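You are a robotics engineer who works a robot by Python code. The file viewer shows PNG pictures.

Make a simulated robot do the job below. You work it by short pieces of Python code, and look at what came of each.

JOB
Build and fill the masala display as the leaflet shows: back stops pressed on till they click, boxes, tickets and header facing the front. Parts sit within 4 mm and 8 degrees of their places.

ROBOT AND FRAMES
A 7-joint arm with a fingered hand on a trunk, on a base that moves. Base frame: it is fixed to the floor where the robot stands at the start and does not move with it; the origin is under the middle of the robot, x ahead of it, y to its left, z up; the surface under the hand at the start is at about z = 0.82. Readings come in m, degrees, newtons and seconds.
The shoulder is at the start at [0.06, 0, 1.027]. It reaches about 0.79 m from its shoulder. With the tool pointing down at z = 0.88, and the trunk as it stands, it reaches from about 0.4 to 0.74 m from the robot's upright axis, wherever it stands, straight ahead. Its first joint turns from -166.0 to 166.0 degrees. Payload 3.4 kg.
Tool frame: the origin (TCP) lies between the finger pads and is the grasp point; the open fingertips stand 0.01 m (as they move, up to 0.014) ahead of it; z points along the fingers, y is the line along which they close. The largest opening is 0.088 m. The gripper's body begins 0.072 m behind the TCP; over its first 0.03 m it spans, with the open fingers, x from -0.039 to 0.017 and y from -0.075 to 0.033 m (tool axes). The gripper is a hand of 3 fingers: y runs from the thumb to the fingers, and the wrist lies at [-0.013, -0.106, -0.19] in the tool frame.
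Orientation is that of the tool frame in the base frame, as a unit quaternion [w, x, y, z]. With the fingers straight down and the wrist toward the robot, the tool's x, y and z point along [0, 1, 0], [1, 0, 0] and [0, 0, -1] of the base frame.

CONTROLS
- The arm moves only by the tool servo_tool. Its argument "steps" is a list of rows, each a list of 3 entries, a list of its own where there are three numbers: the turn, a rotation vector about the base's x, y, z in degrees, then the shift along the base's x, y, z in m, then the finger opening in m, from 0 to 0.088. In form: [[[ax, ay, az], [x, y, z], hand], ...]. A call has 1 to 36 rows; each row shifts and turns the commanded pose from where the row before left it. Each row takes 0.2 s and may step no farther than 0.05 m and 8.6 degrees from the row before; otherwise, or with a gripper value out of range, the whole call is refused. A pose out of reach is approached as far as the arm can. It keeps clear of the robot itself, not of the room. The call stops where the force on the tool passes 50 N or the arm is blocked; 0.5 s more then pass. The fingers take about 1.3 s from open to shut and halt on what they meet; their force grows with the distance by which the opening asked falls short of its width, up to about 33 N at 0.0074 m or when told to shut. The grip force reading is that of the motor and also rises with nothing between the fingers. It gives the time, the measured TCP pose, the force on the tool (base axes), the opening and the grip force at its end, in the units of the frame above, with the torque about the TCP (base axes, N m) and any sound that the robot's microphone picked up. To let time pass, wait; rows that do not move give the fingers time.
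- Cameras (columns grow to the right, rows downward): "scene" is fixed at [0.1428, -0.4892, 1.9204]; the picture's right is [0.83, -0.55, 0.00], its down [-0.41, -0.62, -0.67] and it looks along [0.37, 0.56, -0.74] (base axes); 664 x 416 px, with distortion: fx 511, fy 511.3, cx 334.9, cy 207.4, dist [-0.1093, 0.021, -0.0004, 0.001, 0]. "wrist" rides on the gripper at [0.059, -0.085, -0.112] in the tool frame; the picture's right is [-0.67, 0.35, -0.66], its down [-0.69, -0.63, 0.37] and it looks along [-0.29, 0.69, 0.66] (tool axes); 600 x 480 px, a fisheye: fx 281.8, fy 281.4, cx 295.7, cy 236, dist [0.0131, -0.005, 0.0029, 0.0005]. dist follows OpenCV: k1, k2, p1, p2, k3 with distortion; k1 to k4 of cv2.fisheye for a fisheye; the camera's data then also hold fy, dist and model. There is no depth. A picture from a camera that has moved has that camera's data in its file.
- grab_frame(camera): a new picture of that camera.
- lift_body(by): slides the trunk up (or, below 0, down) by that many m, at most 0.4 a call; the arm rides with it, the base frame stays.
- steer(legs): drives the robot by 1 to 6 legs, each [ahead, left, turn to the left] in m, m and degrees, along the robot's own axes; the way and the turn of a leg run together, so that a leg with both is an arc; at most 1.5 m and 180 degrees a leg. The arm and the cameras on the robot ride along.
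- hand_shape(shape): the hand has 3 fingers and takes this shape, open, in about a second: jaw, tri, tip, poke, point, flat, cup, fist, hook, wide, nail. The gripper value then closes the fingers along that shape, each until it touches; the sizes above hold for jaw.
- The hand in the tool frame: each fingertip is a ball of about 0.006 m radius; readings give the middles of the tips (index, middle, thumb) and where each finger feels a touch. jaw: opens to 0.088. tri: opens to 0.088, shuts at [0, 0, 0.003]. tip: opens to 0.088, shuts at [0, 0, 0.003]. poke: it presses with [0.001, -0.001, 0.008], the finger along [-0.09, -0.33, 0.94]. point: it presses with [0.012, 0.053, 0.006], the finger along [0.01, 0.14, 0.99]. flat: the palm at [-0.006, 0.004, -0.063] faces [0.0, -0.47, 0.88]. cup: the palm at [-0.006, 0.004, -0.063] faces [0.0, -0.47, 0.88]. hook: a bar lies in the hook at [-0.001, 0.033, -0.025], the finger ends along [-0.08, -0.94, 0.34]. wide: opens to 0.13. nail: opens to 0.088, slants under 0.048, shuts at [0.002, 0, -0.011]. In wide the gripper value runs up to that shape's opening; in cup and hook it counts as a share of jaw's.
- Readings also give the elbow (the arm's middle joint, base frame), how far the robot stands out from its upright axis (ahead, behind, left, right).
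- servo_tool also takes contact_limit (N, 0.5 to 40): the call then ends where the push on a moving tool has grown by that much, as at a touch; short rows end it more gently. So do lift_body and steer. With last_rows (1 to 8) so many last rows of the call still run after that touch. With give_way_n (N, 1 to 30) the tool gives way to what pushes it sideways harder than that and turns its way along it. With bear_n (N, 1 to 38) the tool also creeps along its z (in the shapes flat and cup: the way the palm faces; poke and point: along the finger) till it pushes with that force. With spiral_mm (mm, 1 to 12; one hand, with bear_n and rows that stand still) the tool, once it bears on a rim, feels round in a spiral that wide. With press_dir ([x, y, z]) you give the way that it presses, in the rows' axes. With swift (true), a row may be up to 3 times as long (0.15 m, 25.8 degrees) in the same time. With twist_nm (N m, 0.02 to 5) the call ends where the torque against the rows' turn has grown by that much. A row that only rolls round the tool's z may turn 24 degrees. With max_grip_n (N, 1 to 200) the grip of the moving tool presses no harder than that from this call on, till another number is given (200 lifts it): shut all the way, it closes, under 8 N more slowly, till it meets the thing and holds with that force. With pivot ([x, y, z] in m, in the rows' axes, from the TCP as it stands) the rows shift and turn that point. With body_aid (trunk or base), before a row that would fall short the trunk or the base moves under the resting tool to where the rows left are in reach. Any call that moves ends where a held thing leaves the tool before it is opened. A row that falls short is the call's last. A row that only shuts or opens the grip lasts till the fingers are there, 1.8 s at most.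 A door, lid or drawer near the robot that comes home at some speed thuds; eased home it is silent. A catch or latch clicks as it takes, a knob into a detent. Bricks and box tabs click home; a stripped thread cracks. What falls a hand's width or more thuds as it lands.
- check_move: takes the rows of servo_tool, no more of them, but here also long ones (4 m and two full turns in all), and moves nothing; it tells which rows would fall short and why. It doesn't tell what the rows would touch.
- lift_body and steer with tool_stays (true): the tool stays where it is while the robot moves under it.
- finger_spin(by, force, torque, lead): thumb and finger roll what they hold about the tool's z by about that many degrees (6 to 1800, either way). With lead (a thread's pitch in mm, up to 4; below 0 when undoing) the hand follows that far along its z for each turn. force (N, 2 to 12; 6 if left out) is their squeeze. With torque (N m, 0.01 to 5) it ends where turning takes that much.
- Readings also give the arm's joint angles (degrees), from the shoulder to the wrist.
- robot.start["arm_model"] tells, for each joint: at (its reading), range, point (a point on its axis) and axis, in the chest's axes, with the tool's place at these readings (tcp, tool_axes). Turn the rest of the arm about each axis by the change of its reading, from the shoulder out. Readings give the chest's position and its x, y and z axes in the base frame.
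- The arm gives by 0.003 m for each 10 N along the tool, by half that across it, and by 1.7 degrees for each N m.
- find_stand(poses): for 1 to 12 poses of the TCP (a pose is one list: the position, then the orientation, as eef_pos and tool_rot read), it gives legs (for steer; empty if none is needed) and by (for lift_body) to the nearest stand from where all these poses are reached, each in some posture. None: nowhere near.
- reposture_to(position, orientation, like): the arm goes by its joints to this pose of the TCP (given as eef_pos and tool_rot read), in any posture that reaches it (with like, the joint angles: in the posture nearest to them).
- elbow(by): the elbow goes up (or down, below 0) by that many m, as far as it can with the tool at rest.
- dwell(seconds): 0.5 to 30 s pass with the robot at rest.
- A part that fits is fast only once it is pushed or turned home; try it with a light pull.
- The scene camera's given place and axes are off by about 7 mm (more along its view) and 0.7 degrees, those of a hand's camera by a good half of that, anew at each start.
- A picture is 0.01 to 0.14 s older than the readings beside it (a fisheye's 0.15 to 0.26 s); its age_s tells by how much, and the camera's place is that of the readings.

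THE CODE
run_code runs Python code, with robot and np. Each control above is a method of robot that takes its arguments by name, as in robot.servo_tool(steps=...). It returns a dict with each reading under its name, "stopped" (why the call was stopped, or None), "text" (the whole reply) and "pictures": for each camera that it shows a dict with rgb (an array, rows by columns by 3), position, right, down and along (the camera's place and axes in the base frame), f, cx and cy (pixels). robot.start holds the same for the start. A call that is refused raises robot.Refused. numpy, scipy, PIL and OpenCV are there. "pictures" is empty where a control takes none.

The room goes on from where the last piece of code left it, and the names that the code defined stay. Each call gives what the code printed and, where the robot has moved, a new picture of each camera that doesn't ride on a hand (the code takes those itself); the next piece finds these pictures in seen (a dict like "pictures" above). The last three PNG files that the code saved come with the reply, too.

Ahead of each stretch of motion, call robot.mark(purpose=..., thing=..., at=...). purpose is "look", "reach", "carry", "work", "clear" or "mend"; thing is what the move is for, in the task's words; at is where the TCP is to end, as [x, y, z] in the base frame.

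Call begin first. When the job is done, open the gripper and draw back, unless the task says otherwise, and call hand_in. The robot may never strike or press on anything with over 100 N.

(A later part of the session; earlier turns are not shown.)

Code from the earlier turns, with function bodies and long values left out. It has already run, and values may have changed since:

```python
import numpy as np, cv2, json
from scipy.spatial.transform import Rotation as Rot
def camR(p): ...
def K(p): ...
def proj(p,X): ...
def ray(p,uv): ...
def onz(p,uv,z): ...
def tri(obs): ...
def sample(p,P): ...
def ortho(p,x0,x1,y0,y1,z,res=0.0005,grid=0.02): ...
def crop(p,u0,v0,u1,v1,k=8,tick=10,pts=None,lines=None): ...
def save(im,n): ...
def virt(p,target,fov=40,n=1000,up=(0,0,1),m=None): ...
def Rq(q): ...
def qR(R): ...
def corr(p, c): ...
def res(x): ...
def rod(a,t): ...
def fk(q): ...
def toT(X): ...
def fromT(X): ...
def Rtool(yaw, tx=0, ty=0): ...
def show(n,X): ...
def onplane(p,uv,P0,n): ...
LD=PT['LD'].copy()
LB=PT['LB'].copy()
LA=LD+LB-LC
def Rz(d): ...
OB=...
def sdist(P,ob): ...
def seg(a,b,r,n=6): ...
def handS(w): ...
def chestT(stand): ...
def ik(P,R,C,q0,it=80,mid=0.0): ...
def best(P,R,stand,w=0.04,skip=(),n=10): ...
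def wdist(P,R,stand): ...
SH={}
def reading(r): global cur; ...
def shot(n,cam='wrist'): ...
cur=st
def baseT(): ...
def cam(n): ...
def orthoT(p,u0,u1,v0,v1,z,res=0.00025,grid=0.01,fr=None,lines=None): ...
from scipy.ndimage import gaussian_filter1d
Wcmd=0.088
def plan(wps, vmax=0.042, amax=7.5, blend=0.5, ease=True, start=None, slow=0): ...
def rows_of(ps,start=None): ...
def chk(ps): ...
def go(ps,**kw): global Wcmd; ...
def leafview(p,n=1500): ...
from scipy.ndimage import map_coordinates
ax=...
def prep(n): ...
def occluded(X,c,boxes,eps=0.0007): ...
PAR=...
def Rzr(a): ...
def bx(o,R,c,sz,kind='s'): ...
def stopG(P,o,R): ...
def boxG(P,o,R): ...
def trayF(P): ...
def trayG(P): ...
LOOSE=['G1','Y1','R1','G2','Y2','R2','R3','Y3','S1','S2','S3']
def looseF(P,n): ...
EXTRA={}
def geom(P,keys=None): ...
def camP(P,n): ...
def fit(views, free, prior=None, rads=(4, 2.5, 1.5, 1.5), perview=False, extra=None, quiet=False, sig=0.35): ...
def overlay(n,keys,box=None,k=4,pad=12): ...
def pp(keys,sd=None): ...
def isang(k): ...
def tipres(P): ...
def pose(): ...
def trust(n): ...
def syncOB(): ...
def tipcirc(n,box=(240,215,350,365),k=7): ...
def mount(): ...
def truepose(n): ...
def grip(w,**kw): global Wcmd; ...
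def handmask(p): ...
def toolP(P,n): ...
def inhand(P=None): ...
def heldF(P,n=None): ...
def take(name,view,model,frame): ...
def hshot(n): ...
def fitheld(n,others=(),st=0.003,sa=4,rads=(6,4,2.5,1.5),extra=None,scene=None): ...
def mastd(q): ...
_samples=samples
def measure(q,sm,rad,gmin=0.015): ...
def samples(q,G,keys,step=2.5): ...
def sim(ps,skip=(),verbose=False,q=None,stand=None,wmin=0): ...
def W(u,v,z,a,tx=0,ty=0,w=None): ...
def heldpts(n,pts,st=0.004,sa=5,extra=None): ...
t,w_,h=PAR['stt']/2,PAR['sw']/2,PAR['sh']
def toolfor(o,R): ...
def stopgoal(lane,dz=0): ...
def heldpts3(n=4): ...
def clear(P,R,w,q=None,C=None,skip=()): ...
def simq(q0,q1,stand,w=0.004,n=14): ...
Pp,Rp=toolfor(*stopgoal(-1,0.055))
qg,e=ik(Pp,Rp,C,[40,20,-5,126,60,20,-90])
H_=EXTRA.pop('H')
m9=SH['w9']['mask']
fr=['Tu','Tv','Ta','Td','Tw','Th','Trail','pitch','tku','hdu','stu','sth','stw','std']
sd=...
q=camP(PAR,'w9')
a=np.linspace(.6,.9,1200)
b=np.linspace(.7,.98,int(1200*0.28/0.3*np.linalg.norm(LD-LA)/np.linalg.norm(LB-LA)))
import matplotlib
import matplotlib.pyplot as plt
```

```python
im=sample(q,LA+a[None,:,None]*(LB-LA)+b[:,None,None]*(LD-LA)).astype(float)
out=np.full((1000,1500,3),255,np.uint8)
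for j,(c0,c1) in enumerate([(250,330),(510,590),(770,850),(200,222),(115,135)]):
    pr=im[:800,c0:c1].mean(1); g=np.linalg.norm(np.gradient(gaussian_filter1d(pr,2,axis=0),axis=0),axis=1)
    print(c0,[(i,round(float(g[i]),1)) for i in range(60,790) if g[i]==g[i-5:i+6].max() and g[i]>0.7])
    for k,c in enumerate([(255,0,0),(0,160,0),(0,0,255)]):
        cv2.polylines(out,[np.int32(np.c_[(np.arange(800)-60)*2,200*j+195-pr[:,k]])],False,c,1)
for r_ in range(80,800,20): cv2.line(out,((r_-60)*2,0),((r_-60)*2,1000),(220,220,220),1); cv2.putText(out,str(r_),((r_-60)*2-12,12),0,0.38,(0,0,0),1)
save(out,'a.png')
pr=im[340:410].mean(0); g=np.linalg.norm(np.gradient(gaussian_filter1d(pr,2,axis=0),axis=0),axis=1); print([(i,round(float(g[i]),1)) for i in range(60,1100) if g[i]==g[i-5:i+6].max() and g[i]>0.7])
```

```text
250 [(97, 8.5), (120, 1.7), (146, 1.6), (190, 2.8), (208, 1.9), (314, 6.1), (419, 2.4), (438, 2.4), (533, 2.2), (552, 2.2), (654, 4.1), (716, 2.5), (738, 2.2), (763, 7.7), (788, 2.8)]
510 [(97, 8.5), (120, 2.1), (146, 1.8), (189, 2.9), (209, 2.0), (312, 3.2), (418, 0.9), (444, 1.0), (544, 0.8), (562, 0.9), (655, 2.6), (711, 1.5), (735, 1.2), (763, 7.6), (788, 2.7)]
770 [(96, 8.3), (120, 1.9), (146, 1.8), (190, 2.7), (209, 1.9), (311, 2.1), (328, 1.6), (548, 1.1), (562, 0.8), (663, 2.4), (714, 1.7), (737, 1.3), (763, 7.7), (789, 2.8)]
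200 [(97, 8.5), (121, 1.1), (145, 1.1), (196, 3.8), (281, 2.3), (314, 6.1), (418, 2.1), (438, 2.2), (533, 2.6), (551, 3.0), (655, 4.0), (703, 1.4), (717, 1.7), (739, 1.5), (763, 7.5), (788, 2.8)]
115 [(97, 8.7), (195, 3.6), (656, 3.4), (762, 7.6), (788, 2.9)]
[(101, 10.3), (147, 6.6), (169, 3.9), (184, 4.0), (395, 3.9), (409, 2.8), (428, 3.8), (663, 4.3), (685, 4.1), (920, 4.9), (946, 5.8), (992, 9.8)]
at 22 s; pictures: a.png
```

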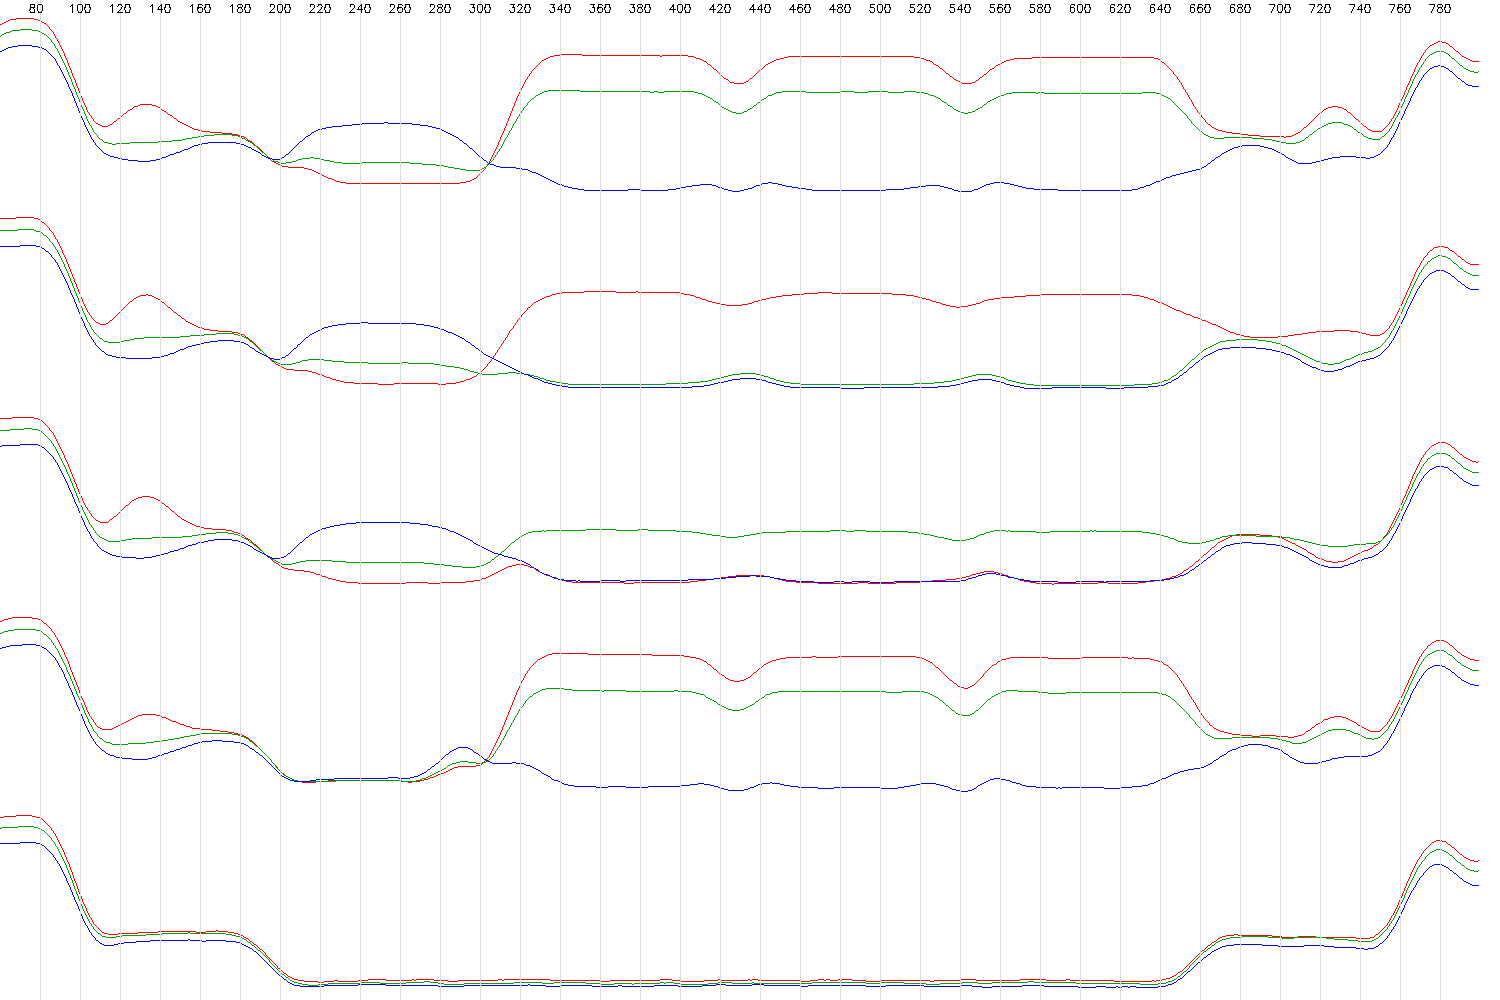

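```python
def stopgoal(lane,dz=0,da=0):
    o,R=trayF(PAR); return o+R@np.array([0.035+da,lane*PAR['pitch'],PAR['Tf']+dz]),R
def zprior(z,s=0.0004): return lambda P: np.array([(P['Hz']-z)/s])
fitheld('w9',rads=(1.5,),st=0.0015,extra=zprior(0.0305,0.0003))
save(overlay('s9',['H','tray'],(325,190,380,240),18),'b.png')
def hold(ps,n=1): return ps+[ps[-1]]*n
trust('w9')
Pp,Rp=toolfor(*stopgoal(-1,0.019))
ps=hold(plan([(Pp,Rp,0.0)],vmax=0.014,amax=3)); sim(ps)
robot.mark(purpose='carry',thing='back stop',at=list(Pp))
go(ps); hshot('w10'); shot('s10','scene')
fitheld('w10',['tray'],rads=(2,1.5),st=0.001,sa=2,extra=zprior(0.0305,0.0003)); pp(['w10_%d'%i for i in range(6)])
def intray(o,R):
    to,tR=trayF(PAR); print('in tray mm',np.round((o-to)@tR*1000,1),'ypr',np.round(Rot.from_matrix(tR.T@R).as_euler('ZYX',degrees=True),2))
intray(*heldF(PAR))
save(overlay('w10',['H','tray'],(120,200,360,360),6),'a.png'); save(overlay('s10',['H','tray'],(325,195,380,245),18),'c.png')
```

```text
[('w9', 115, 0.18)]
Hx=1.40(0.18)  Hy=-6.57(0.17)  Hz=30.28(0.29)  Hxa=-0.38(0.19)  Hya=7.70(0.22)  Hza=3.25(0.40)
held origin T [0.6636 0.0112 0.8841] rot(T) [-0.87  4.62 -0.09]
sim rows 5 err 0.0002 q [  56.   28.    6.  130.  107.   30. -149.] mast 0.114 lim j4 17 dq 9 clear [(-0.0, 'H-tray'), (0.02, 'tray'), (0.028, 'H-table'), (0.048, 'table')]
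t 23.6 stop None T [0.6686 0.0081 0.8776] F [0.9, 0.1, -0.7] M [0.03, 0.0, -0.01] w 0.0 g 33.3 q [55.2, 28.3, 5.5, 128.7, 105.9, 30.3, -148.1]
    touch: [[0.0051, -0.0015, 0.0027], [-0.009, 0.0001, 0.0027], [-0.0001, -0.0036, 0.002]] | joints allow a turn about the tool's z of: [30.0, -180.0]
   off aim mm [ 0.8 -1.1 -1.1] deg [-0.05  0.16  0.27]
[('w10', 289, 0.19)]
Hx=2.11(0.17)  Hy=-6.62(0.18)  Hz=30.43(0.28)  Hxa=0.28(0.19)  Hya=7.93(0.23)  Hza=3.61(0.45)
held origin T [0.6632 0.0114 0.8469] rot(T) [0.55 0.35 0.58]
w10_0=-0.01  w10_1=0.04  w10_2=-0.03  w10_3=-1.05  w10_4=0.47  w10_5=-0.56
in tray mm [ 33.  -65.2  26. ] ypr [0.49 0.35 0.58]
at 24 s; pictures: scene, b.png, a.png, c.png
```

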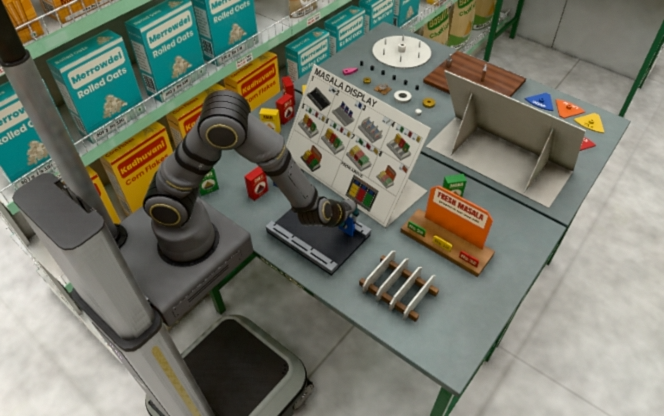

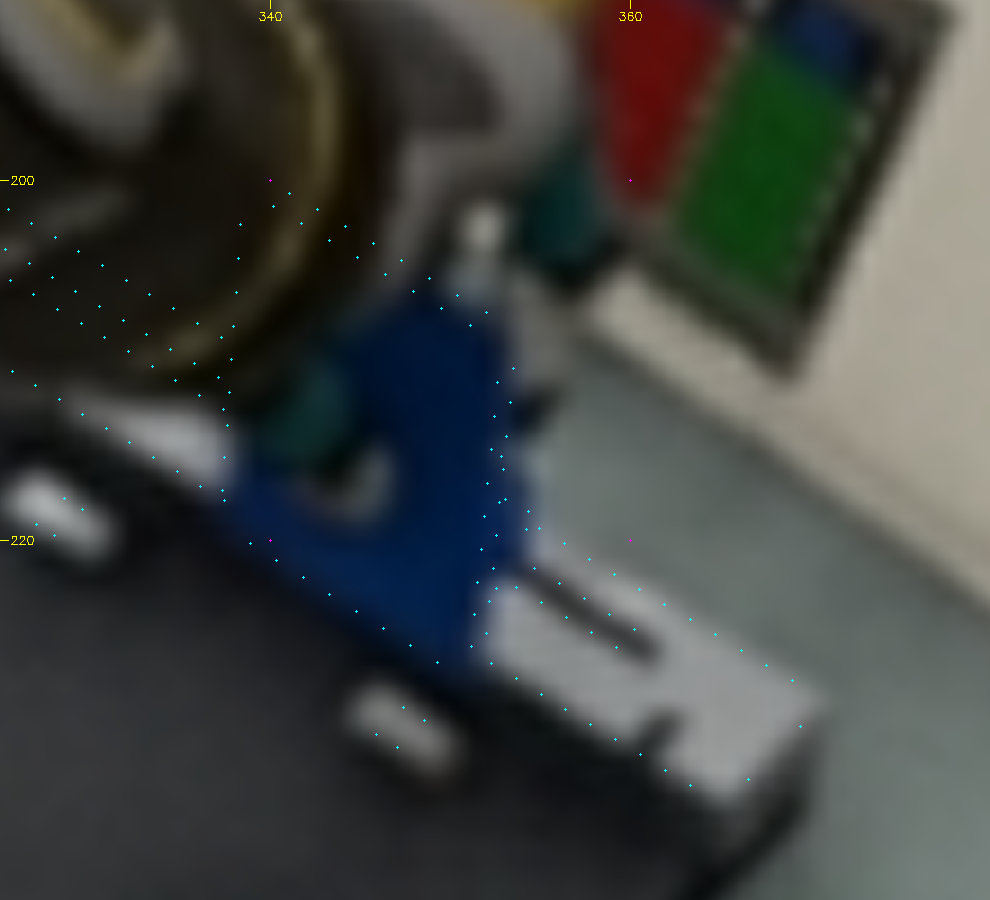

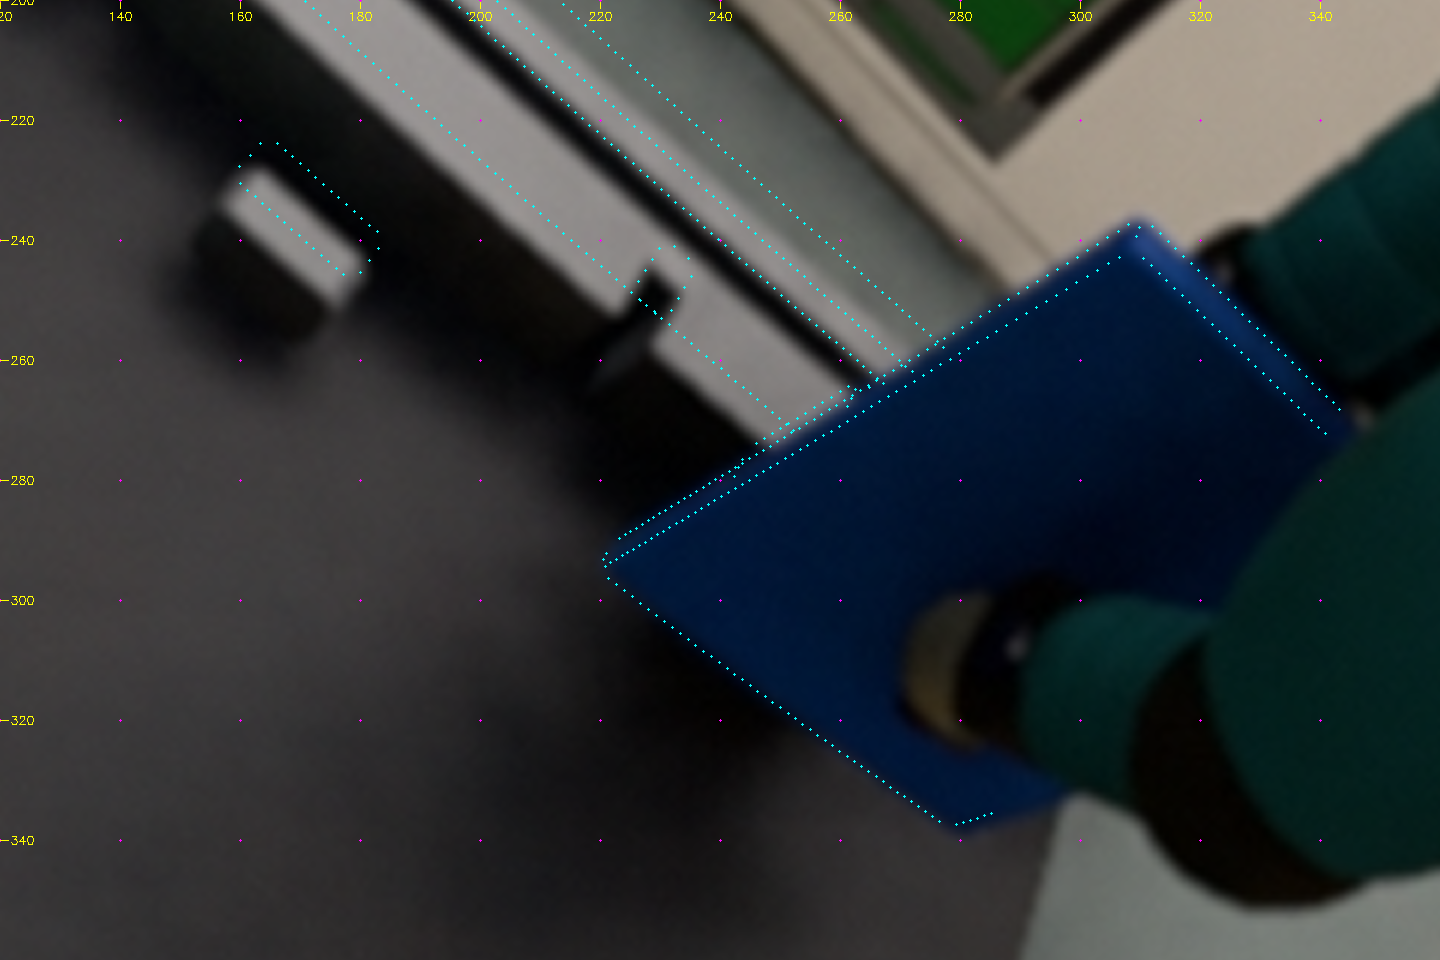

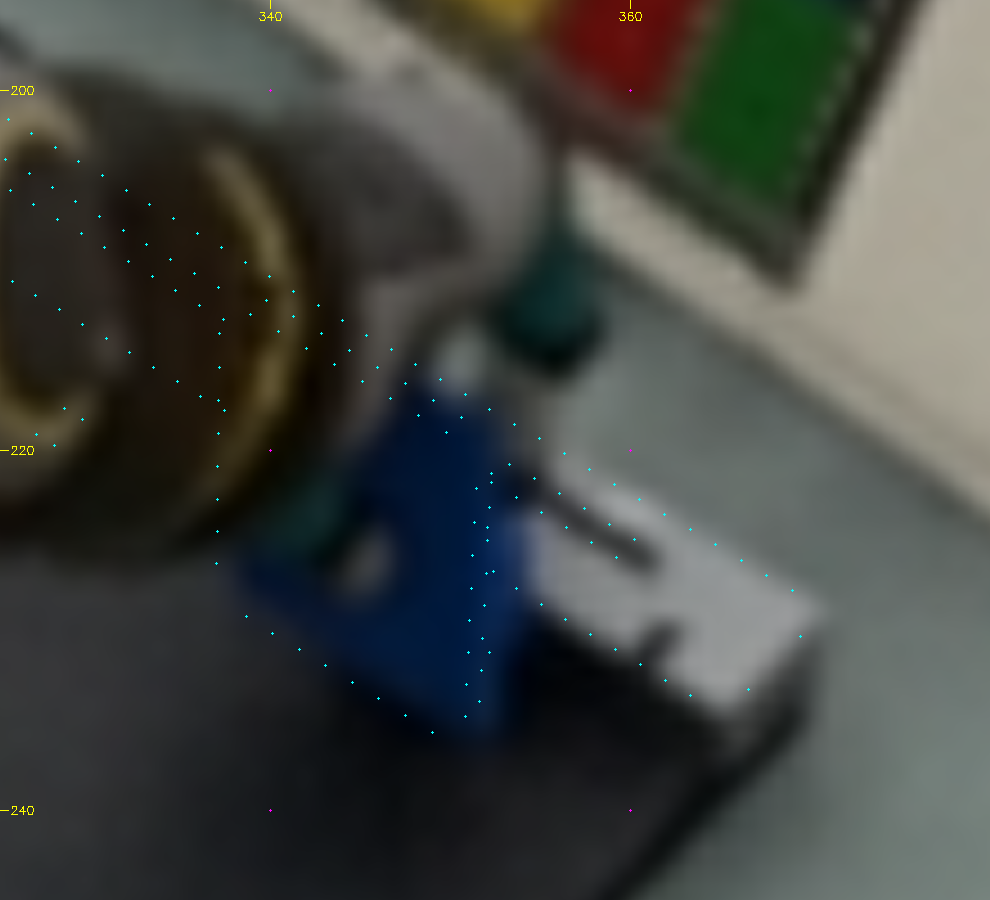

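```python
def trayG(P):
    o,R=trayF(P); D=P['Td']/2; rf,rb=P['Trail'],P['Trb']
    g=[bx(o,R,(0,0,P['Tf']/2),(P['Td'],P['Tw'],P['Tf']),'o'),bx(o,R,(-D+rf/2,0,P['Th']/2),(rf,P['Tw'],P['Th']),'o'),bx(o,R,(D-rb/2,0,P['Th']/2),(rb,P['Tw'],P['Th']),'o')]
    z=P['Th']-0.0001
    g+=[bx(o,R,(-D+rf/2,0,z),(rf,P['Tw'],0.0002),'p')+(1,),bx(o,R,(D-rb/2,0,z),(rb,P['Tw'],0.0002),'p')+(1,)]
    for k in (-1,0,1):
        g+=[bx(o,R,(-P['tku'],k*P['pitch'],z),(P['tkw'],P['tkl'],0.0002),'p')+(-1,),bx(o,R,(P['stu'],k*P['pitch'],P['sth']-0.0001),(P['std'],P['stw'],0.0002),'p')+(1,)]
    g+=[bx(o,R,(P['hdu'],0,z),(P['hdw'],P['hdl'],0.0002),'p')+(-1,)]
    for k in (-1.5,-.5,.5,1.5):
        for s,r_ in ((-1,rf),(1,rb)):
            a0=D-r_; g+=[bx(o,R,(s*(a0+P['nl'])/2,k*P['pitch'],z),(P['nl']-a0,P['nw'],0.0002),'p')+(-1,)]
    return g
PAR.update(Trb=PAR['Trail'],tkw=0.0042,tkl=0.0545,hdw=0.0045,hdl=0.181,nl=0.0685,nw=0.0046)
def samples(q,G,keys,step=2.5):
    sm=_samples(q,G,keys,step)
    for s in sm:
        b=G[s[0]][s[1]]; c,R,h,kind=b[:4]; ax,a1,s1,a2,s2=s[5]; cl=(q['position']-c)@R
        s.append(bool(kind=='p' or not (cl[a1]*s1>h[a1] and cl[a2]*s2>h[a2])))
        pol=b[4] if len(b)>4 and s[6] else 0
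        if pol:
            X=c+(s[2]*h)@R.T; inn=proj(q,X+(c-X-np.outer((c-X)@R[:,ax],R[:,ax]))*0.05)-s[3]; pol=pol*np.sign((inn*s[4]).sum(1).mean())
        s.append(pol)
    return sm
def measure(q,sm,rad,gmin=0.015):
    res=[]; d=np.arange(-rad-1,rad+1.01,0.25)
    if not sm: return res
    allu=np.concatenate([s[3] for s in sm]); alln=np.concatenate([s[4] for s in sm]); allid=np.concatenate([np.full(len(s[3]),i) for i,s in enumerate(sm)]); alls=np.concatenate([np.full(len(s[3]),s[6]) for s in sm])
    for i,(n,bi,S,uv,nr,e,sil,pol) in enumerate(sm):
        pos=uv[:,None,:]+nr[:,None,:]*d[None,:,None]
        I=np.stack([map_coordinates(q['lin'][...,k],[pos[...,1],pos[...,0]],order=1) for k in range(3)],-1)
        dI=I[:,4:]-I[:,:-4]; g=np.linalg.norm(dI,axis=-1); dd=d[2:-2]
        gw=g*np.exp(-0.5*(dd/(rad*0.9))**2); pk=np.zeros_like(g,bool); pk[:,1:-1]=(g[:,1:-1]>=g[:,:-2])&(g[:,1:-1]>g[:,2:])
        if pol: pk&=dI.sum(-1)*pol>0
        j=np.argmax(gw*pk,1); ii=np.arange(len(j)); ok=pk[ii,j]&(g[ii,j]>gmin)&(j>1)&(j<len(dd)-2)
        j=np.clip(j,2,len(dd)-3); a,b,c=g[ii,j-2],g[ii,j],g[ii,j+2]; off=dd[j]+0.5*0.5*(a-c)/np.minimum(a-2*b+c,-1e-6)
        wt=np.minimum(b/0.06,1.0)
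        D=np.linalg.norm(uv[:,None]-allu[None],axis=-1); par=(np.abs(nr@alln.T)>0.95)&(allid[None]!=i)
        wt=wt*np.where(((D<2.4)&par&(alls[None]|(not sil))).any(1),0.35,1)
        if not sil: ok&=~((D<rad+2.2)&par&alls[None]).any(1)
        if ok.any(): res.append((n,bi,S[ok],(uv+nr*off[:,None])[ok],nr[ok],wt[ok]))
    return res
def reg(n,keys,rads=(7,4,2,1.5)):
    for i in range(6): PAR[n+'_%d'%i]=0.
    fit({n:keys},[],perview=True,rads=rads[:2],sig=1.5,quiet=True); fit({n:keys},[],perview=True,rads=rads[2:]); pp([n+'_%d'%i for i in range(6)])
reg('w10',['tray']); 
fr=['Tu','Tv','Ta','Td','Tw','Th','Trail','Trb','pitch','tku','hdu','stu','sth','stw','std','tkw','tkl','hdw','hdl','nl','nw']
H_=EXTRA.pop('H')
for n in ('w9','w10'): cv2.fillPoly(prep(n)['mask'],[np.array([(216,294),(310,232),(350,268),(282,343)])],1)
sd=fit({n:['tray']+(['R1'] if n not in ('w9','w10') else []) for n in ('w0','w1','w3','w4','w6','w9','w10','s4')},fr,{k:(PAR[k],0.1 if isang(k) else 0.005) for k in fr},perview=True,rads=(2,1.5)); pp(fr,sd); pp(['w10_%d'%i for i in range(6)])
for n in ('w9','w10'): del SH[n]['lin']
EXTRA['H']=H_
fitheld('w10',rads=(2,1.5),st=0.001,sa=2,extra=zprior(0.0305,0.0003)); intray(*heldF(PAR))
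P,R=truepose('w10'); print(toT(P),toT(cur['eef_pos']))
save(overlay('w10',['H','tray'],(0,100,360,480),3),'a.png'); save(overlay('s10',['H','tray'],(325,195,380,245),18),'c.png')
```

```text
[('w10', 527, 0.1)]
w10_0=0.16  w10_1=-0.15  w10_2=0.06  w10_3=1.11  w10_4=1.67  w10_5=1.15
[('w0', 287, 0.2), ('w1', 225, 0.23), ('w3', 393, 0.16), ('w4', 265, 0.2), ('w6', 292, 0.16), ('w9', 627, 0.08), ('w10', 520, 0.07), ('s4', 244, 0.19)]
Tu=630.08(0.16)  Tv=76.21(0.25)  Ta=0.02(0.05)  Td=170.00(0.18)  Tw=229.81(0.35)  Th=27.04(0.23)  Trail=25.26(0.08)  Trb=25.27(0.07)  pitch=65.79(0.11)  tku=75.94(0.10)  hdu=76.03(0.09)  stu=45.33(0.23)  sth=21.51(0.42)  stw=15.40(0.33)  std=6.67(0.13)  tkw=4.66(0.08)  tkl=54.95(0.32)  hdw=4.36(0.07)  hdl=180.23(0.88)  nl=68.35(0.15)  nw=4.70(0.12)
w10_0=0.12  w10_1=-0.08  w10_2=0.01  w10_3=1.05  w10_4=1.32  w10_5=1.10
[('w10', 112, 0.24)]
Hx=2.18(0.17)  Hy=-6.63(0.18)  Hz=30.43(0.28)  Hxa=0.34(0.18)  Hya=7.95(0.23)  Hza=3.73(0.40)
held origin T [0.6656 0.0117 0.8485] rot(T) [0.72 0.21 0.72]
in tray mm [ 35.5 -64.6  27.7] ypr [0.7  0.21 0.72]
[0.6681 0.0092 0.8795] [0.6686 0.0081 0.8776]
at 24 s; pictures: a.png, c.png
```

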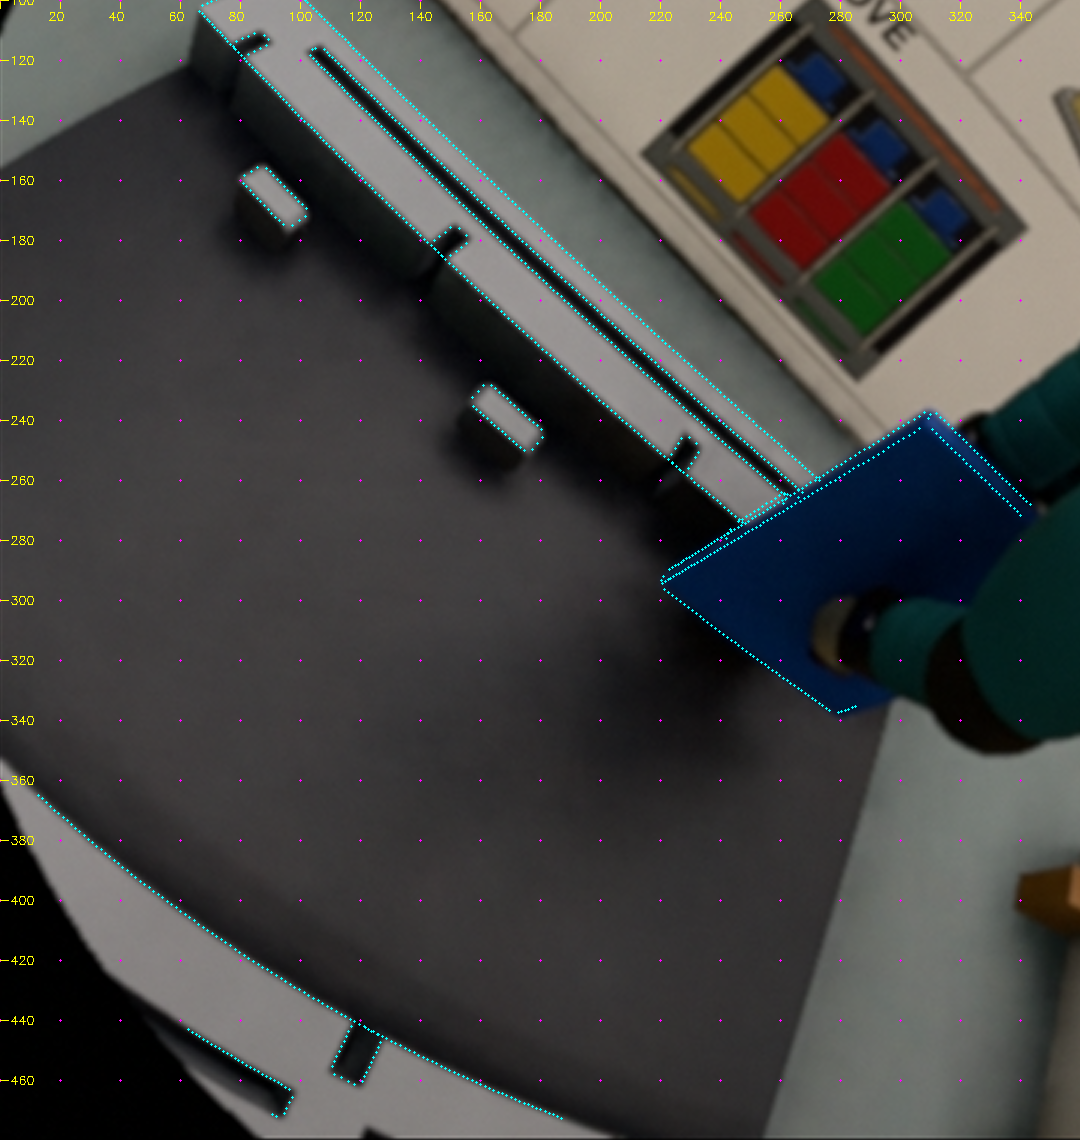

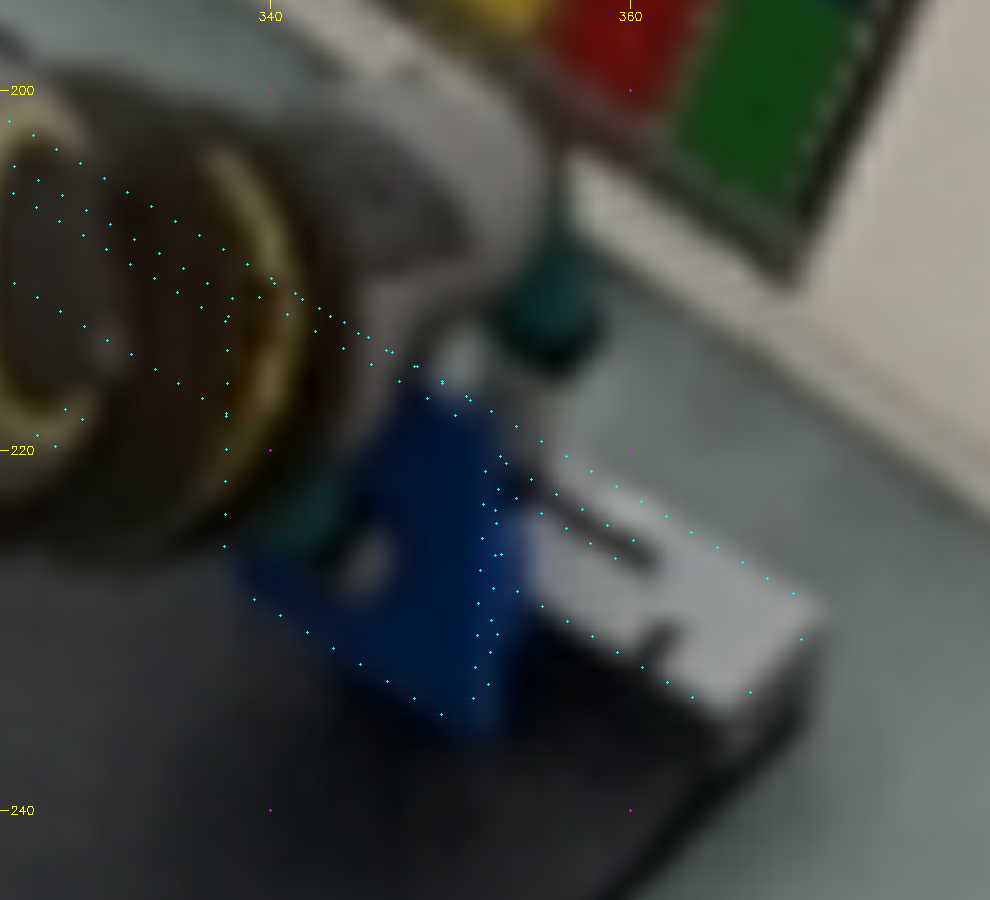

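```python
trust('w10')
Pa,Ra=toolfor(*stopgoal(-1,0.016,0.0002)); Pb,Rb=toolfor(*stopgoal(-1,-0.002,0.0002))
ps=plan([(Pa,Ra,0.0),(Pb,Rb,0.0)],vmax=0.003,amax=1,blend=0,ease=False)
robot.mark(purpose='work',thing='back stop',at=list(toolfor(*stopgoal(-1))[0]))
go(ps,contact_limit=4); hshot('w11'); shot('s11','scene')
reg('w11',['tray']); fitheld('w11',rads=(3,2,1.5),st=0.001,sa=2); intray(*heldF(PAR))
save(overlay('w11',['H','tray'],(120,180,360,360),6),'a.png')
```

```text
t 25.7 stop stopped in row 8: the force on the tool changed by as much as was asked; the commanded pose now lies on the row's line, as far along as the tool got T [0.6662 0.0079 0.8622] F [-2.1, 2.6, -0.4] M [-0.02, 0.03, 0.0] w 0.0 g 32.9 q [54.5, 31.2, 4.7, 128.6, 111.9, 31.5, -154.5]
    touch: [[0.0057, -0.0006, 0.0022], [-0.0088, 0.0001, 0.0036], [-0.0004, -0.0035, 0.0021]] | joints allow a turn about the tool's z of: [30.0, -190.0] | heard: snap | stopped in row 8: the force on the tool changed by as much as was asked; the commanded pose now lies on the row's line, as far along as the tool got
   off aim mm [-1.5 -0.5  4.3] deg [ 0.17 -0.1   0.24]
[('w11', 550, 0.09)]
w11_0=-0.00  w11_1=-0.10  w11_2=0.05  w11_3=-0.20  w11_4=1.30  w11_5=-0.63
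[('w11', 116, 0.27)]
Hx=2.40(0.25)  Hy=-7.06(0.40)  Hz=29.89(0.75)  Hxa=0.36(0.25)  Hya=7.91(0.47)  Hza=3.36(0.53)
held origin T [0.6639 0.0113 0.8329] rot(T) [-0.27 -0.13  0.3 ]
in tray mm [ 33.8 -64.9  12.1] ypr [-0.29 -0.13  0.3 ]
at 26 s; pictures: scene, a.png
```

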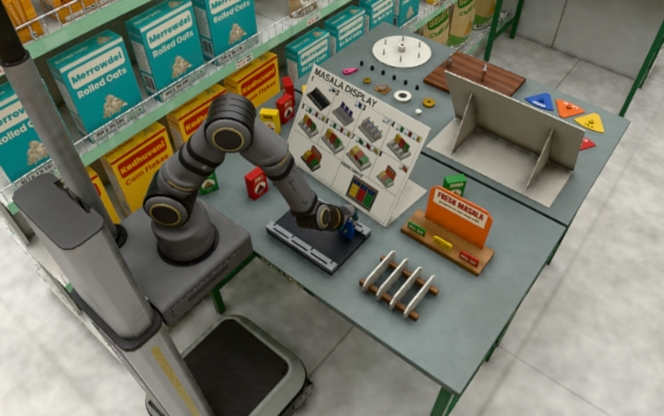

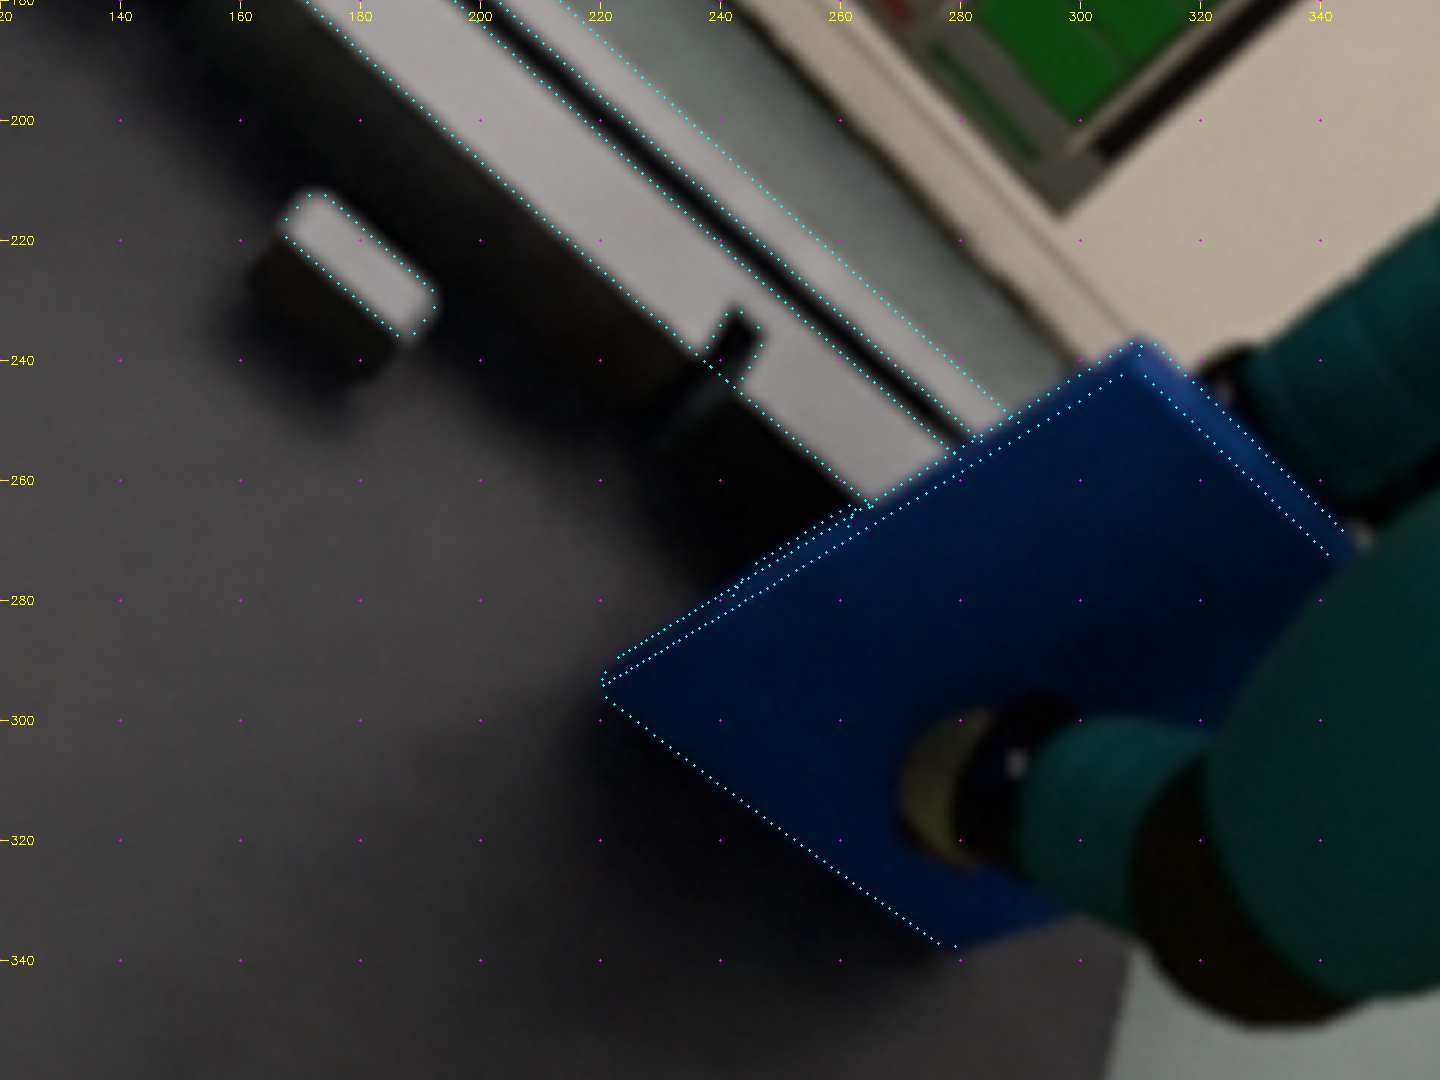

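```python
to,tR=trayF(PAR)
def edgez(n,b,arange,zs=np.arange(0.004,0.018,0.00025)):
    q=camP(PAR,n); aa=np.linspace(*arange,30)
    P=to+np.stack(np.broadcast_arrays(aa[None,:],b,zs[:,None]),-1)@tR.T; I=sample(q,P).astype(float).mean((1,2)); g=np.abs(np.gradient(I)); return zs[g.argmax()]
print('floor z',[edgez(n,-0.1149,(-0.04,0.0)) for n in ('w9','w10','w11')],[edgez(n,0.1149,(0.02,0.05)) for n in ('w9','w10','w11')])
def dmove(d,n=1,w=None,rot=(0,0,0),holdrows=0,**kw):
    global Wcmd
    if w is not None: Wcmd=w
    d=fromT(d)/n; rr=fromT(rot)/n
    return reading(robot.servo_tool(steps=[[[float(x) for x in rr],[float(x) for x in d],float(Wcmd)]]*n+[[[0,0,0],[0,0,0],float(Wcmd)]]*holdrows,**kw))
robot.mark(purpose='work',thing='back stop',at=list(cur['eef_pos']))
z0=cur['eef_pos'][2]
dmove([-0.0003,0.0004,-0.0055],4,holdrows=2,contact_limit=14)
```

```text
floor z [np.float64(0.009750000000000005), np.float64(0.009750000000000005), np.float64(0.009750000000000005)] [np.float64(0.009750000000000005), np.float64(0.009500000000000005), np.float64(0.009750000000000005)]
t 27.0 stop None T [0.6662 0.008  0.8625] F [-1.2, 0.2, 9.7] M [0.0, 0.01, 0.06] w 0.0 g 32.9 q [54.3, 31.4, 4.5, 128.8, 112.9, 31.7, -155.5]
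    mean force: [-1.76, 0.25, 9.93] | touch: [[0.0045, -0.001, 0.0033], [-0.0087, 0.0008, 0.0032], [0.0001, -0.004, 0.0021]] | joints allow a turn about the tool's z of: [30.0, -190.0]
at 27 s; pictures: scene
```

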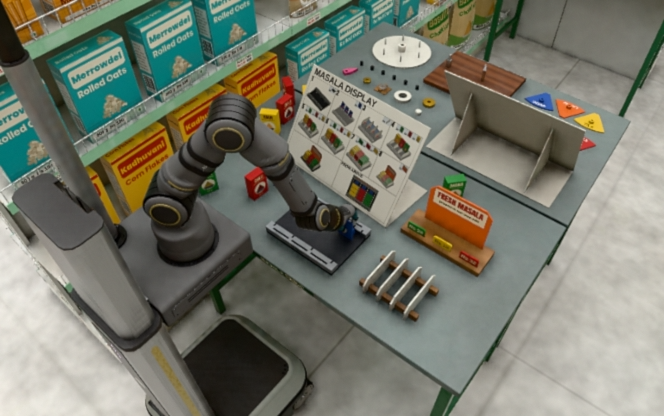

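```python
PAR['Tf']=0.00975
robot.mark(purpose='work',thing='back stop',at=list(cur['eef_pos']))
dmove([0,0,0.0072],3,holdrows=2)
hshot('w12'); reg('w12',['tray']); fitheld('w12',rads=(3,2,1.5),st=0.001,sa=2,extra=zprior(0.0316,0.0002)); intray(*heldF(PAR))
save(overlay('w12',['H','tray'],(120,180,360,360),6),'a.png')
```

```text
t 28.1 stop None T [0.6658 0.0075 0.8637] F [-0.9, -2.1, -4.5] M [-0.03, 0.04, 0.04] w 0.0 g 33.1 q [54.3, 30.9, 4.5, 129.0, 112.2, 31.5, -154.6]
    mean force: [-0.46, -1.21, -4.05] | touch: [[0.0044, -0.0017, 0.0019], [-0.0081, 0.0002, 0.0037], [0.0, -0.0043, 0.0018]] | joints allow a turn about the tool's z of: [30.0, -190.0]
[('w12', 550, 0.1)]
w12_0=0.07  w12_1=-0.03  w12_2=0.02  w12_3=1.16  w12_4=1.63  w12_5=-1.07
[('w12', 114, 0.28)]
Hx=1.57(0.20)  Hy=-6.33(0.18)  Hz=31.47(0.19)  Hxa=0.53(0.20)  Hya=8.53(0.24)  Hza=3.02(0.54)
held origin T [0.6647 0.0109 0.8317] rot(T) [-0.69  0.48  0.48]
in tray mm [ 34.6 -65.3  10.8] ypr [-0.71  0.48  0.48]
at 28 s; pictures: scene, a.png
```

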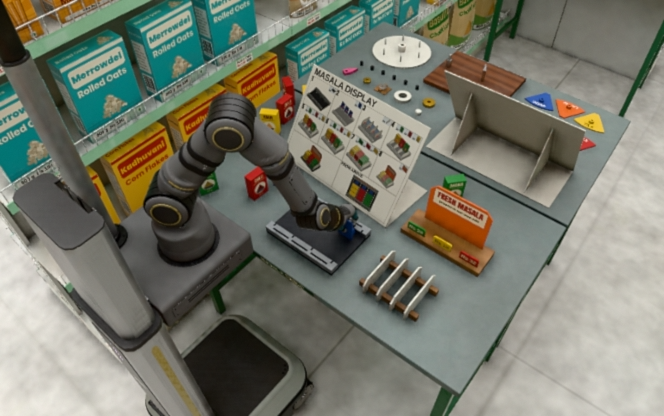

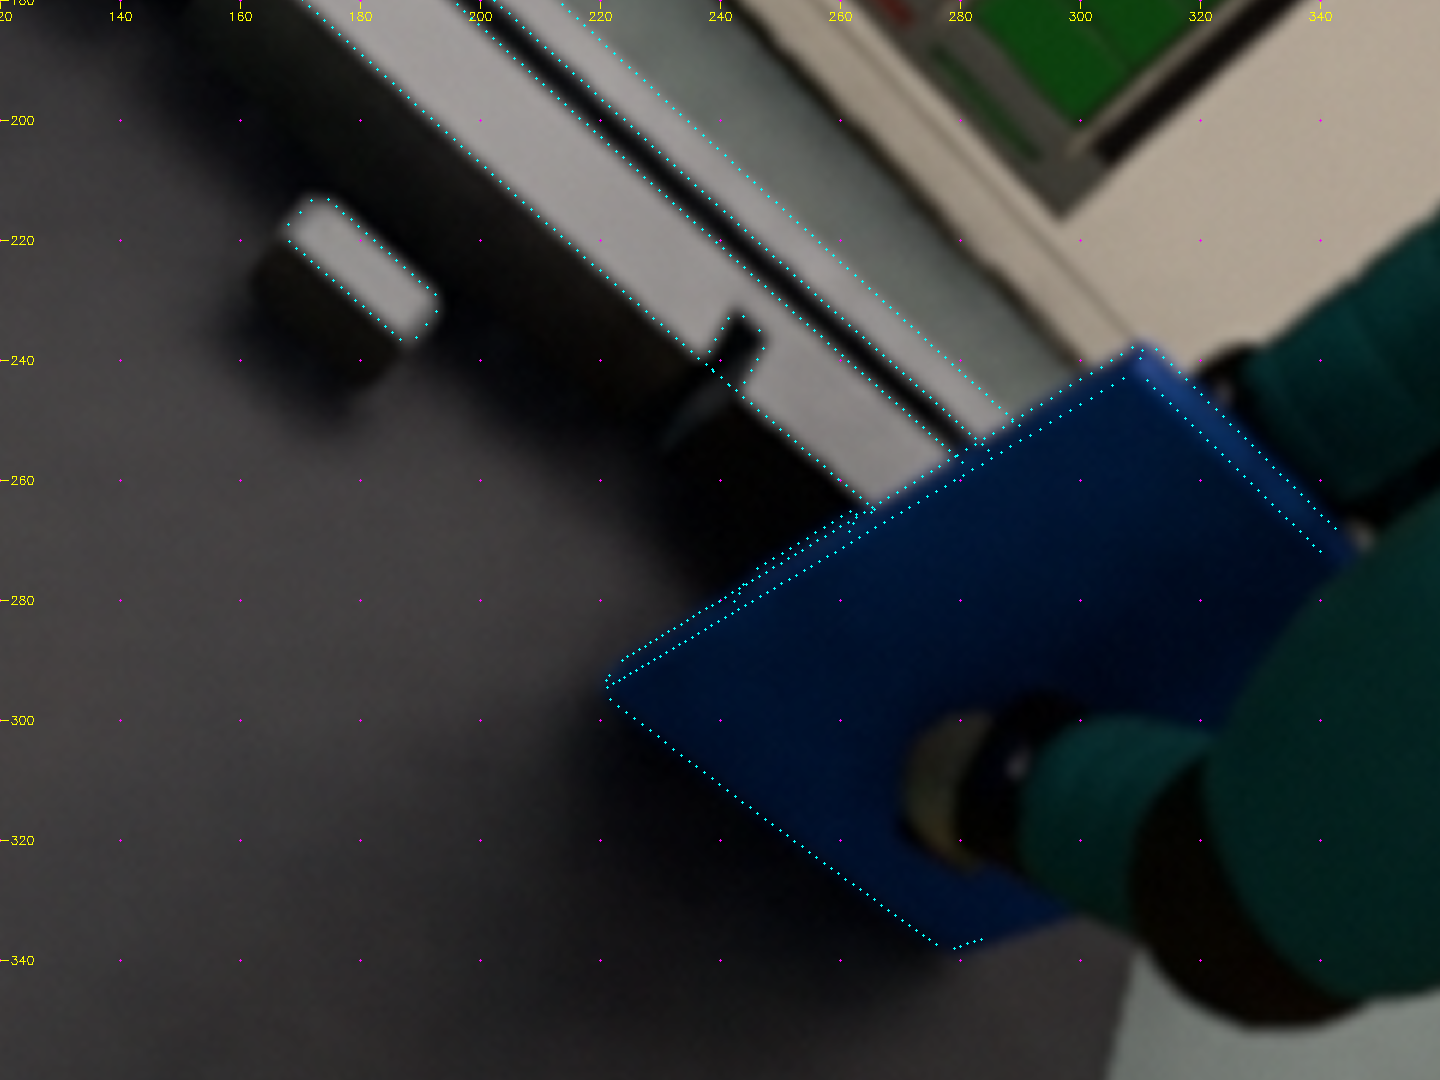

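```python
PLACED={}
def put(name,model,frame):
    PLACED[name]=(model,frame); EXTRA[name]=(lambda P,m=model,f=frame: m(P,*f)); EXTRA.pop('H',None); OB[name]=model(PAR,*frame)[0][:3]
def syncOB():
    for n in LOOSE: OB[n]=geom(PAR,[n])[n][0][:3]
    o,R=trayF(PAR); OB['tray']=(o+[0,0,PAR['Tf']/2],R,np.array([.085,.115,PAR['Tf']/2]))
    for s,n in ((-1,'railF'),(1,'railB')): OB[n]=(o+R@[s*0.0724,0,0.0135],R,np.array([.0126,.115,0.0135]))
put('p1',stopG,stopgoal(-1)); syncOB()
def why(P,R,w,name):
    S=handS(w); X=P+S[:,:3]@R.T; d=sdist(X,OB[name])-S[:,3]; i=d.argmin(); return name,round(d[i],3),np.round(S[i],3)
o,R3=looseF(PAR,'S3'); a3=np.degrees(PAR['S3a']); C=chestT(baseT())
for ty in (30,35,40,45):
  for tx in (0,6):
    P=o+[0,0,0.056]; R=Rtool(a3,tx,ty); q,e=ik(P,R,C,[-22,77,22,48,94,-73,-4])
    print(ty,tx,np.round(q),round(e,4),wdist(P,R,baseT()),clear(P,R,0.03,q,C,('S3',)),why(P,R,0.03,'Y2'))
```

```text
30 0 [-26.  90.  29.  16. 104. -82. -35.] 0.0002 0.575 [(0.021, 'R2'), (0.022, 'leaf'), (0.026, 'Y2')] ('Y2', np.float64(0.026), array([ 0.   , -0.025, -0.054,  0.014]))
30 6 [-28.  92.  26.  14. 103. -85. -34.] 0.0116 0.592 [(0.016, 'R2'), (0.023, 'Y2'), (0.027, 'leaf')] ('Y2', np.float64(0.023), array([ 0.   , -0.027, -0.061,  0.014]))
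35 0 [-22.  82.  26.  35. 101. -77. -21.] 0.0001 0.565 [(0.02, 'R2'), (0.02, 'leaf'), (0.022, 'Y2')] ('Y2', np.float64(0.022), array([ 0.   , -0.027, -0.061,  0.014]))
35 6 [-29.  93.  25.  14. 101. -84. -29.] 0.0056 0.583 [(0.015, 'R2'), (0.018, 'Y2'), (0.025, 'leaf')] ('Y2', np.float64(0.018), array([ 0.   , -0.027, -0.061,  0.014]))
40 0 [-22.  79.  24.  43.  98. -75. -12.] 0.0001 0.557 [(0.017, 'Y2'), (0.019, 'R2'), (0.019, 'leaf')] ('Y2', np.float64(0.017), array([ 0.   , -0.027, -0.061,  0.014]))
40 6 [-29.  94.  24.  14.  99. -83. -24.] 0.0004 0.575 [(0.013, 'Y2'), (0.014, 'R2'), (0.024, 'leaf')] ('Y2', np.float64(0.013), array([-0.013, -0.06 , -0.128,  0.043]))
45 0 [-22.  77.  22.  48.  95. -73.  -4.] 0.0001 0.55 [(0.01, 'Y2'), (0.018, 'leaf'), (0.019, 'R2')] ('Y2', np.float64(0.01), array([-0.013, -0.06 , -0.128,  0.043]))
45 6 [-27.  87.  22.  30.  96. -81. -11.] 0.0001 0.569 [(0.005, 'Y2'), (0.013, 'R2'), (0.023, 'leaf')] ('Y2', np.float64(0.005), array([-0.013, -0.06 , -0.128,  0.043]))
at 28 s; pictures: none, as the robot has not moved
```

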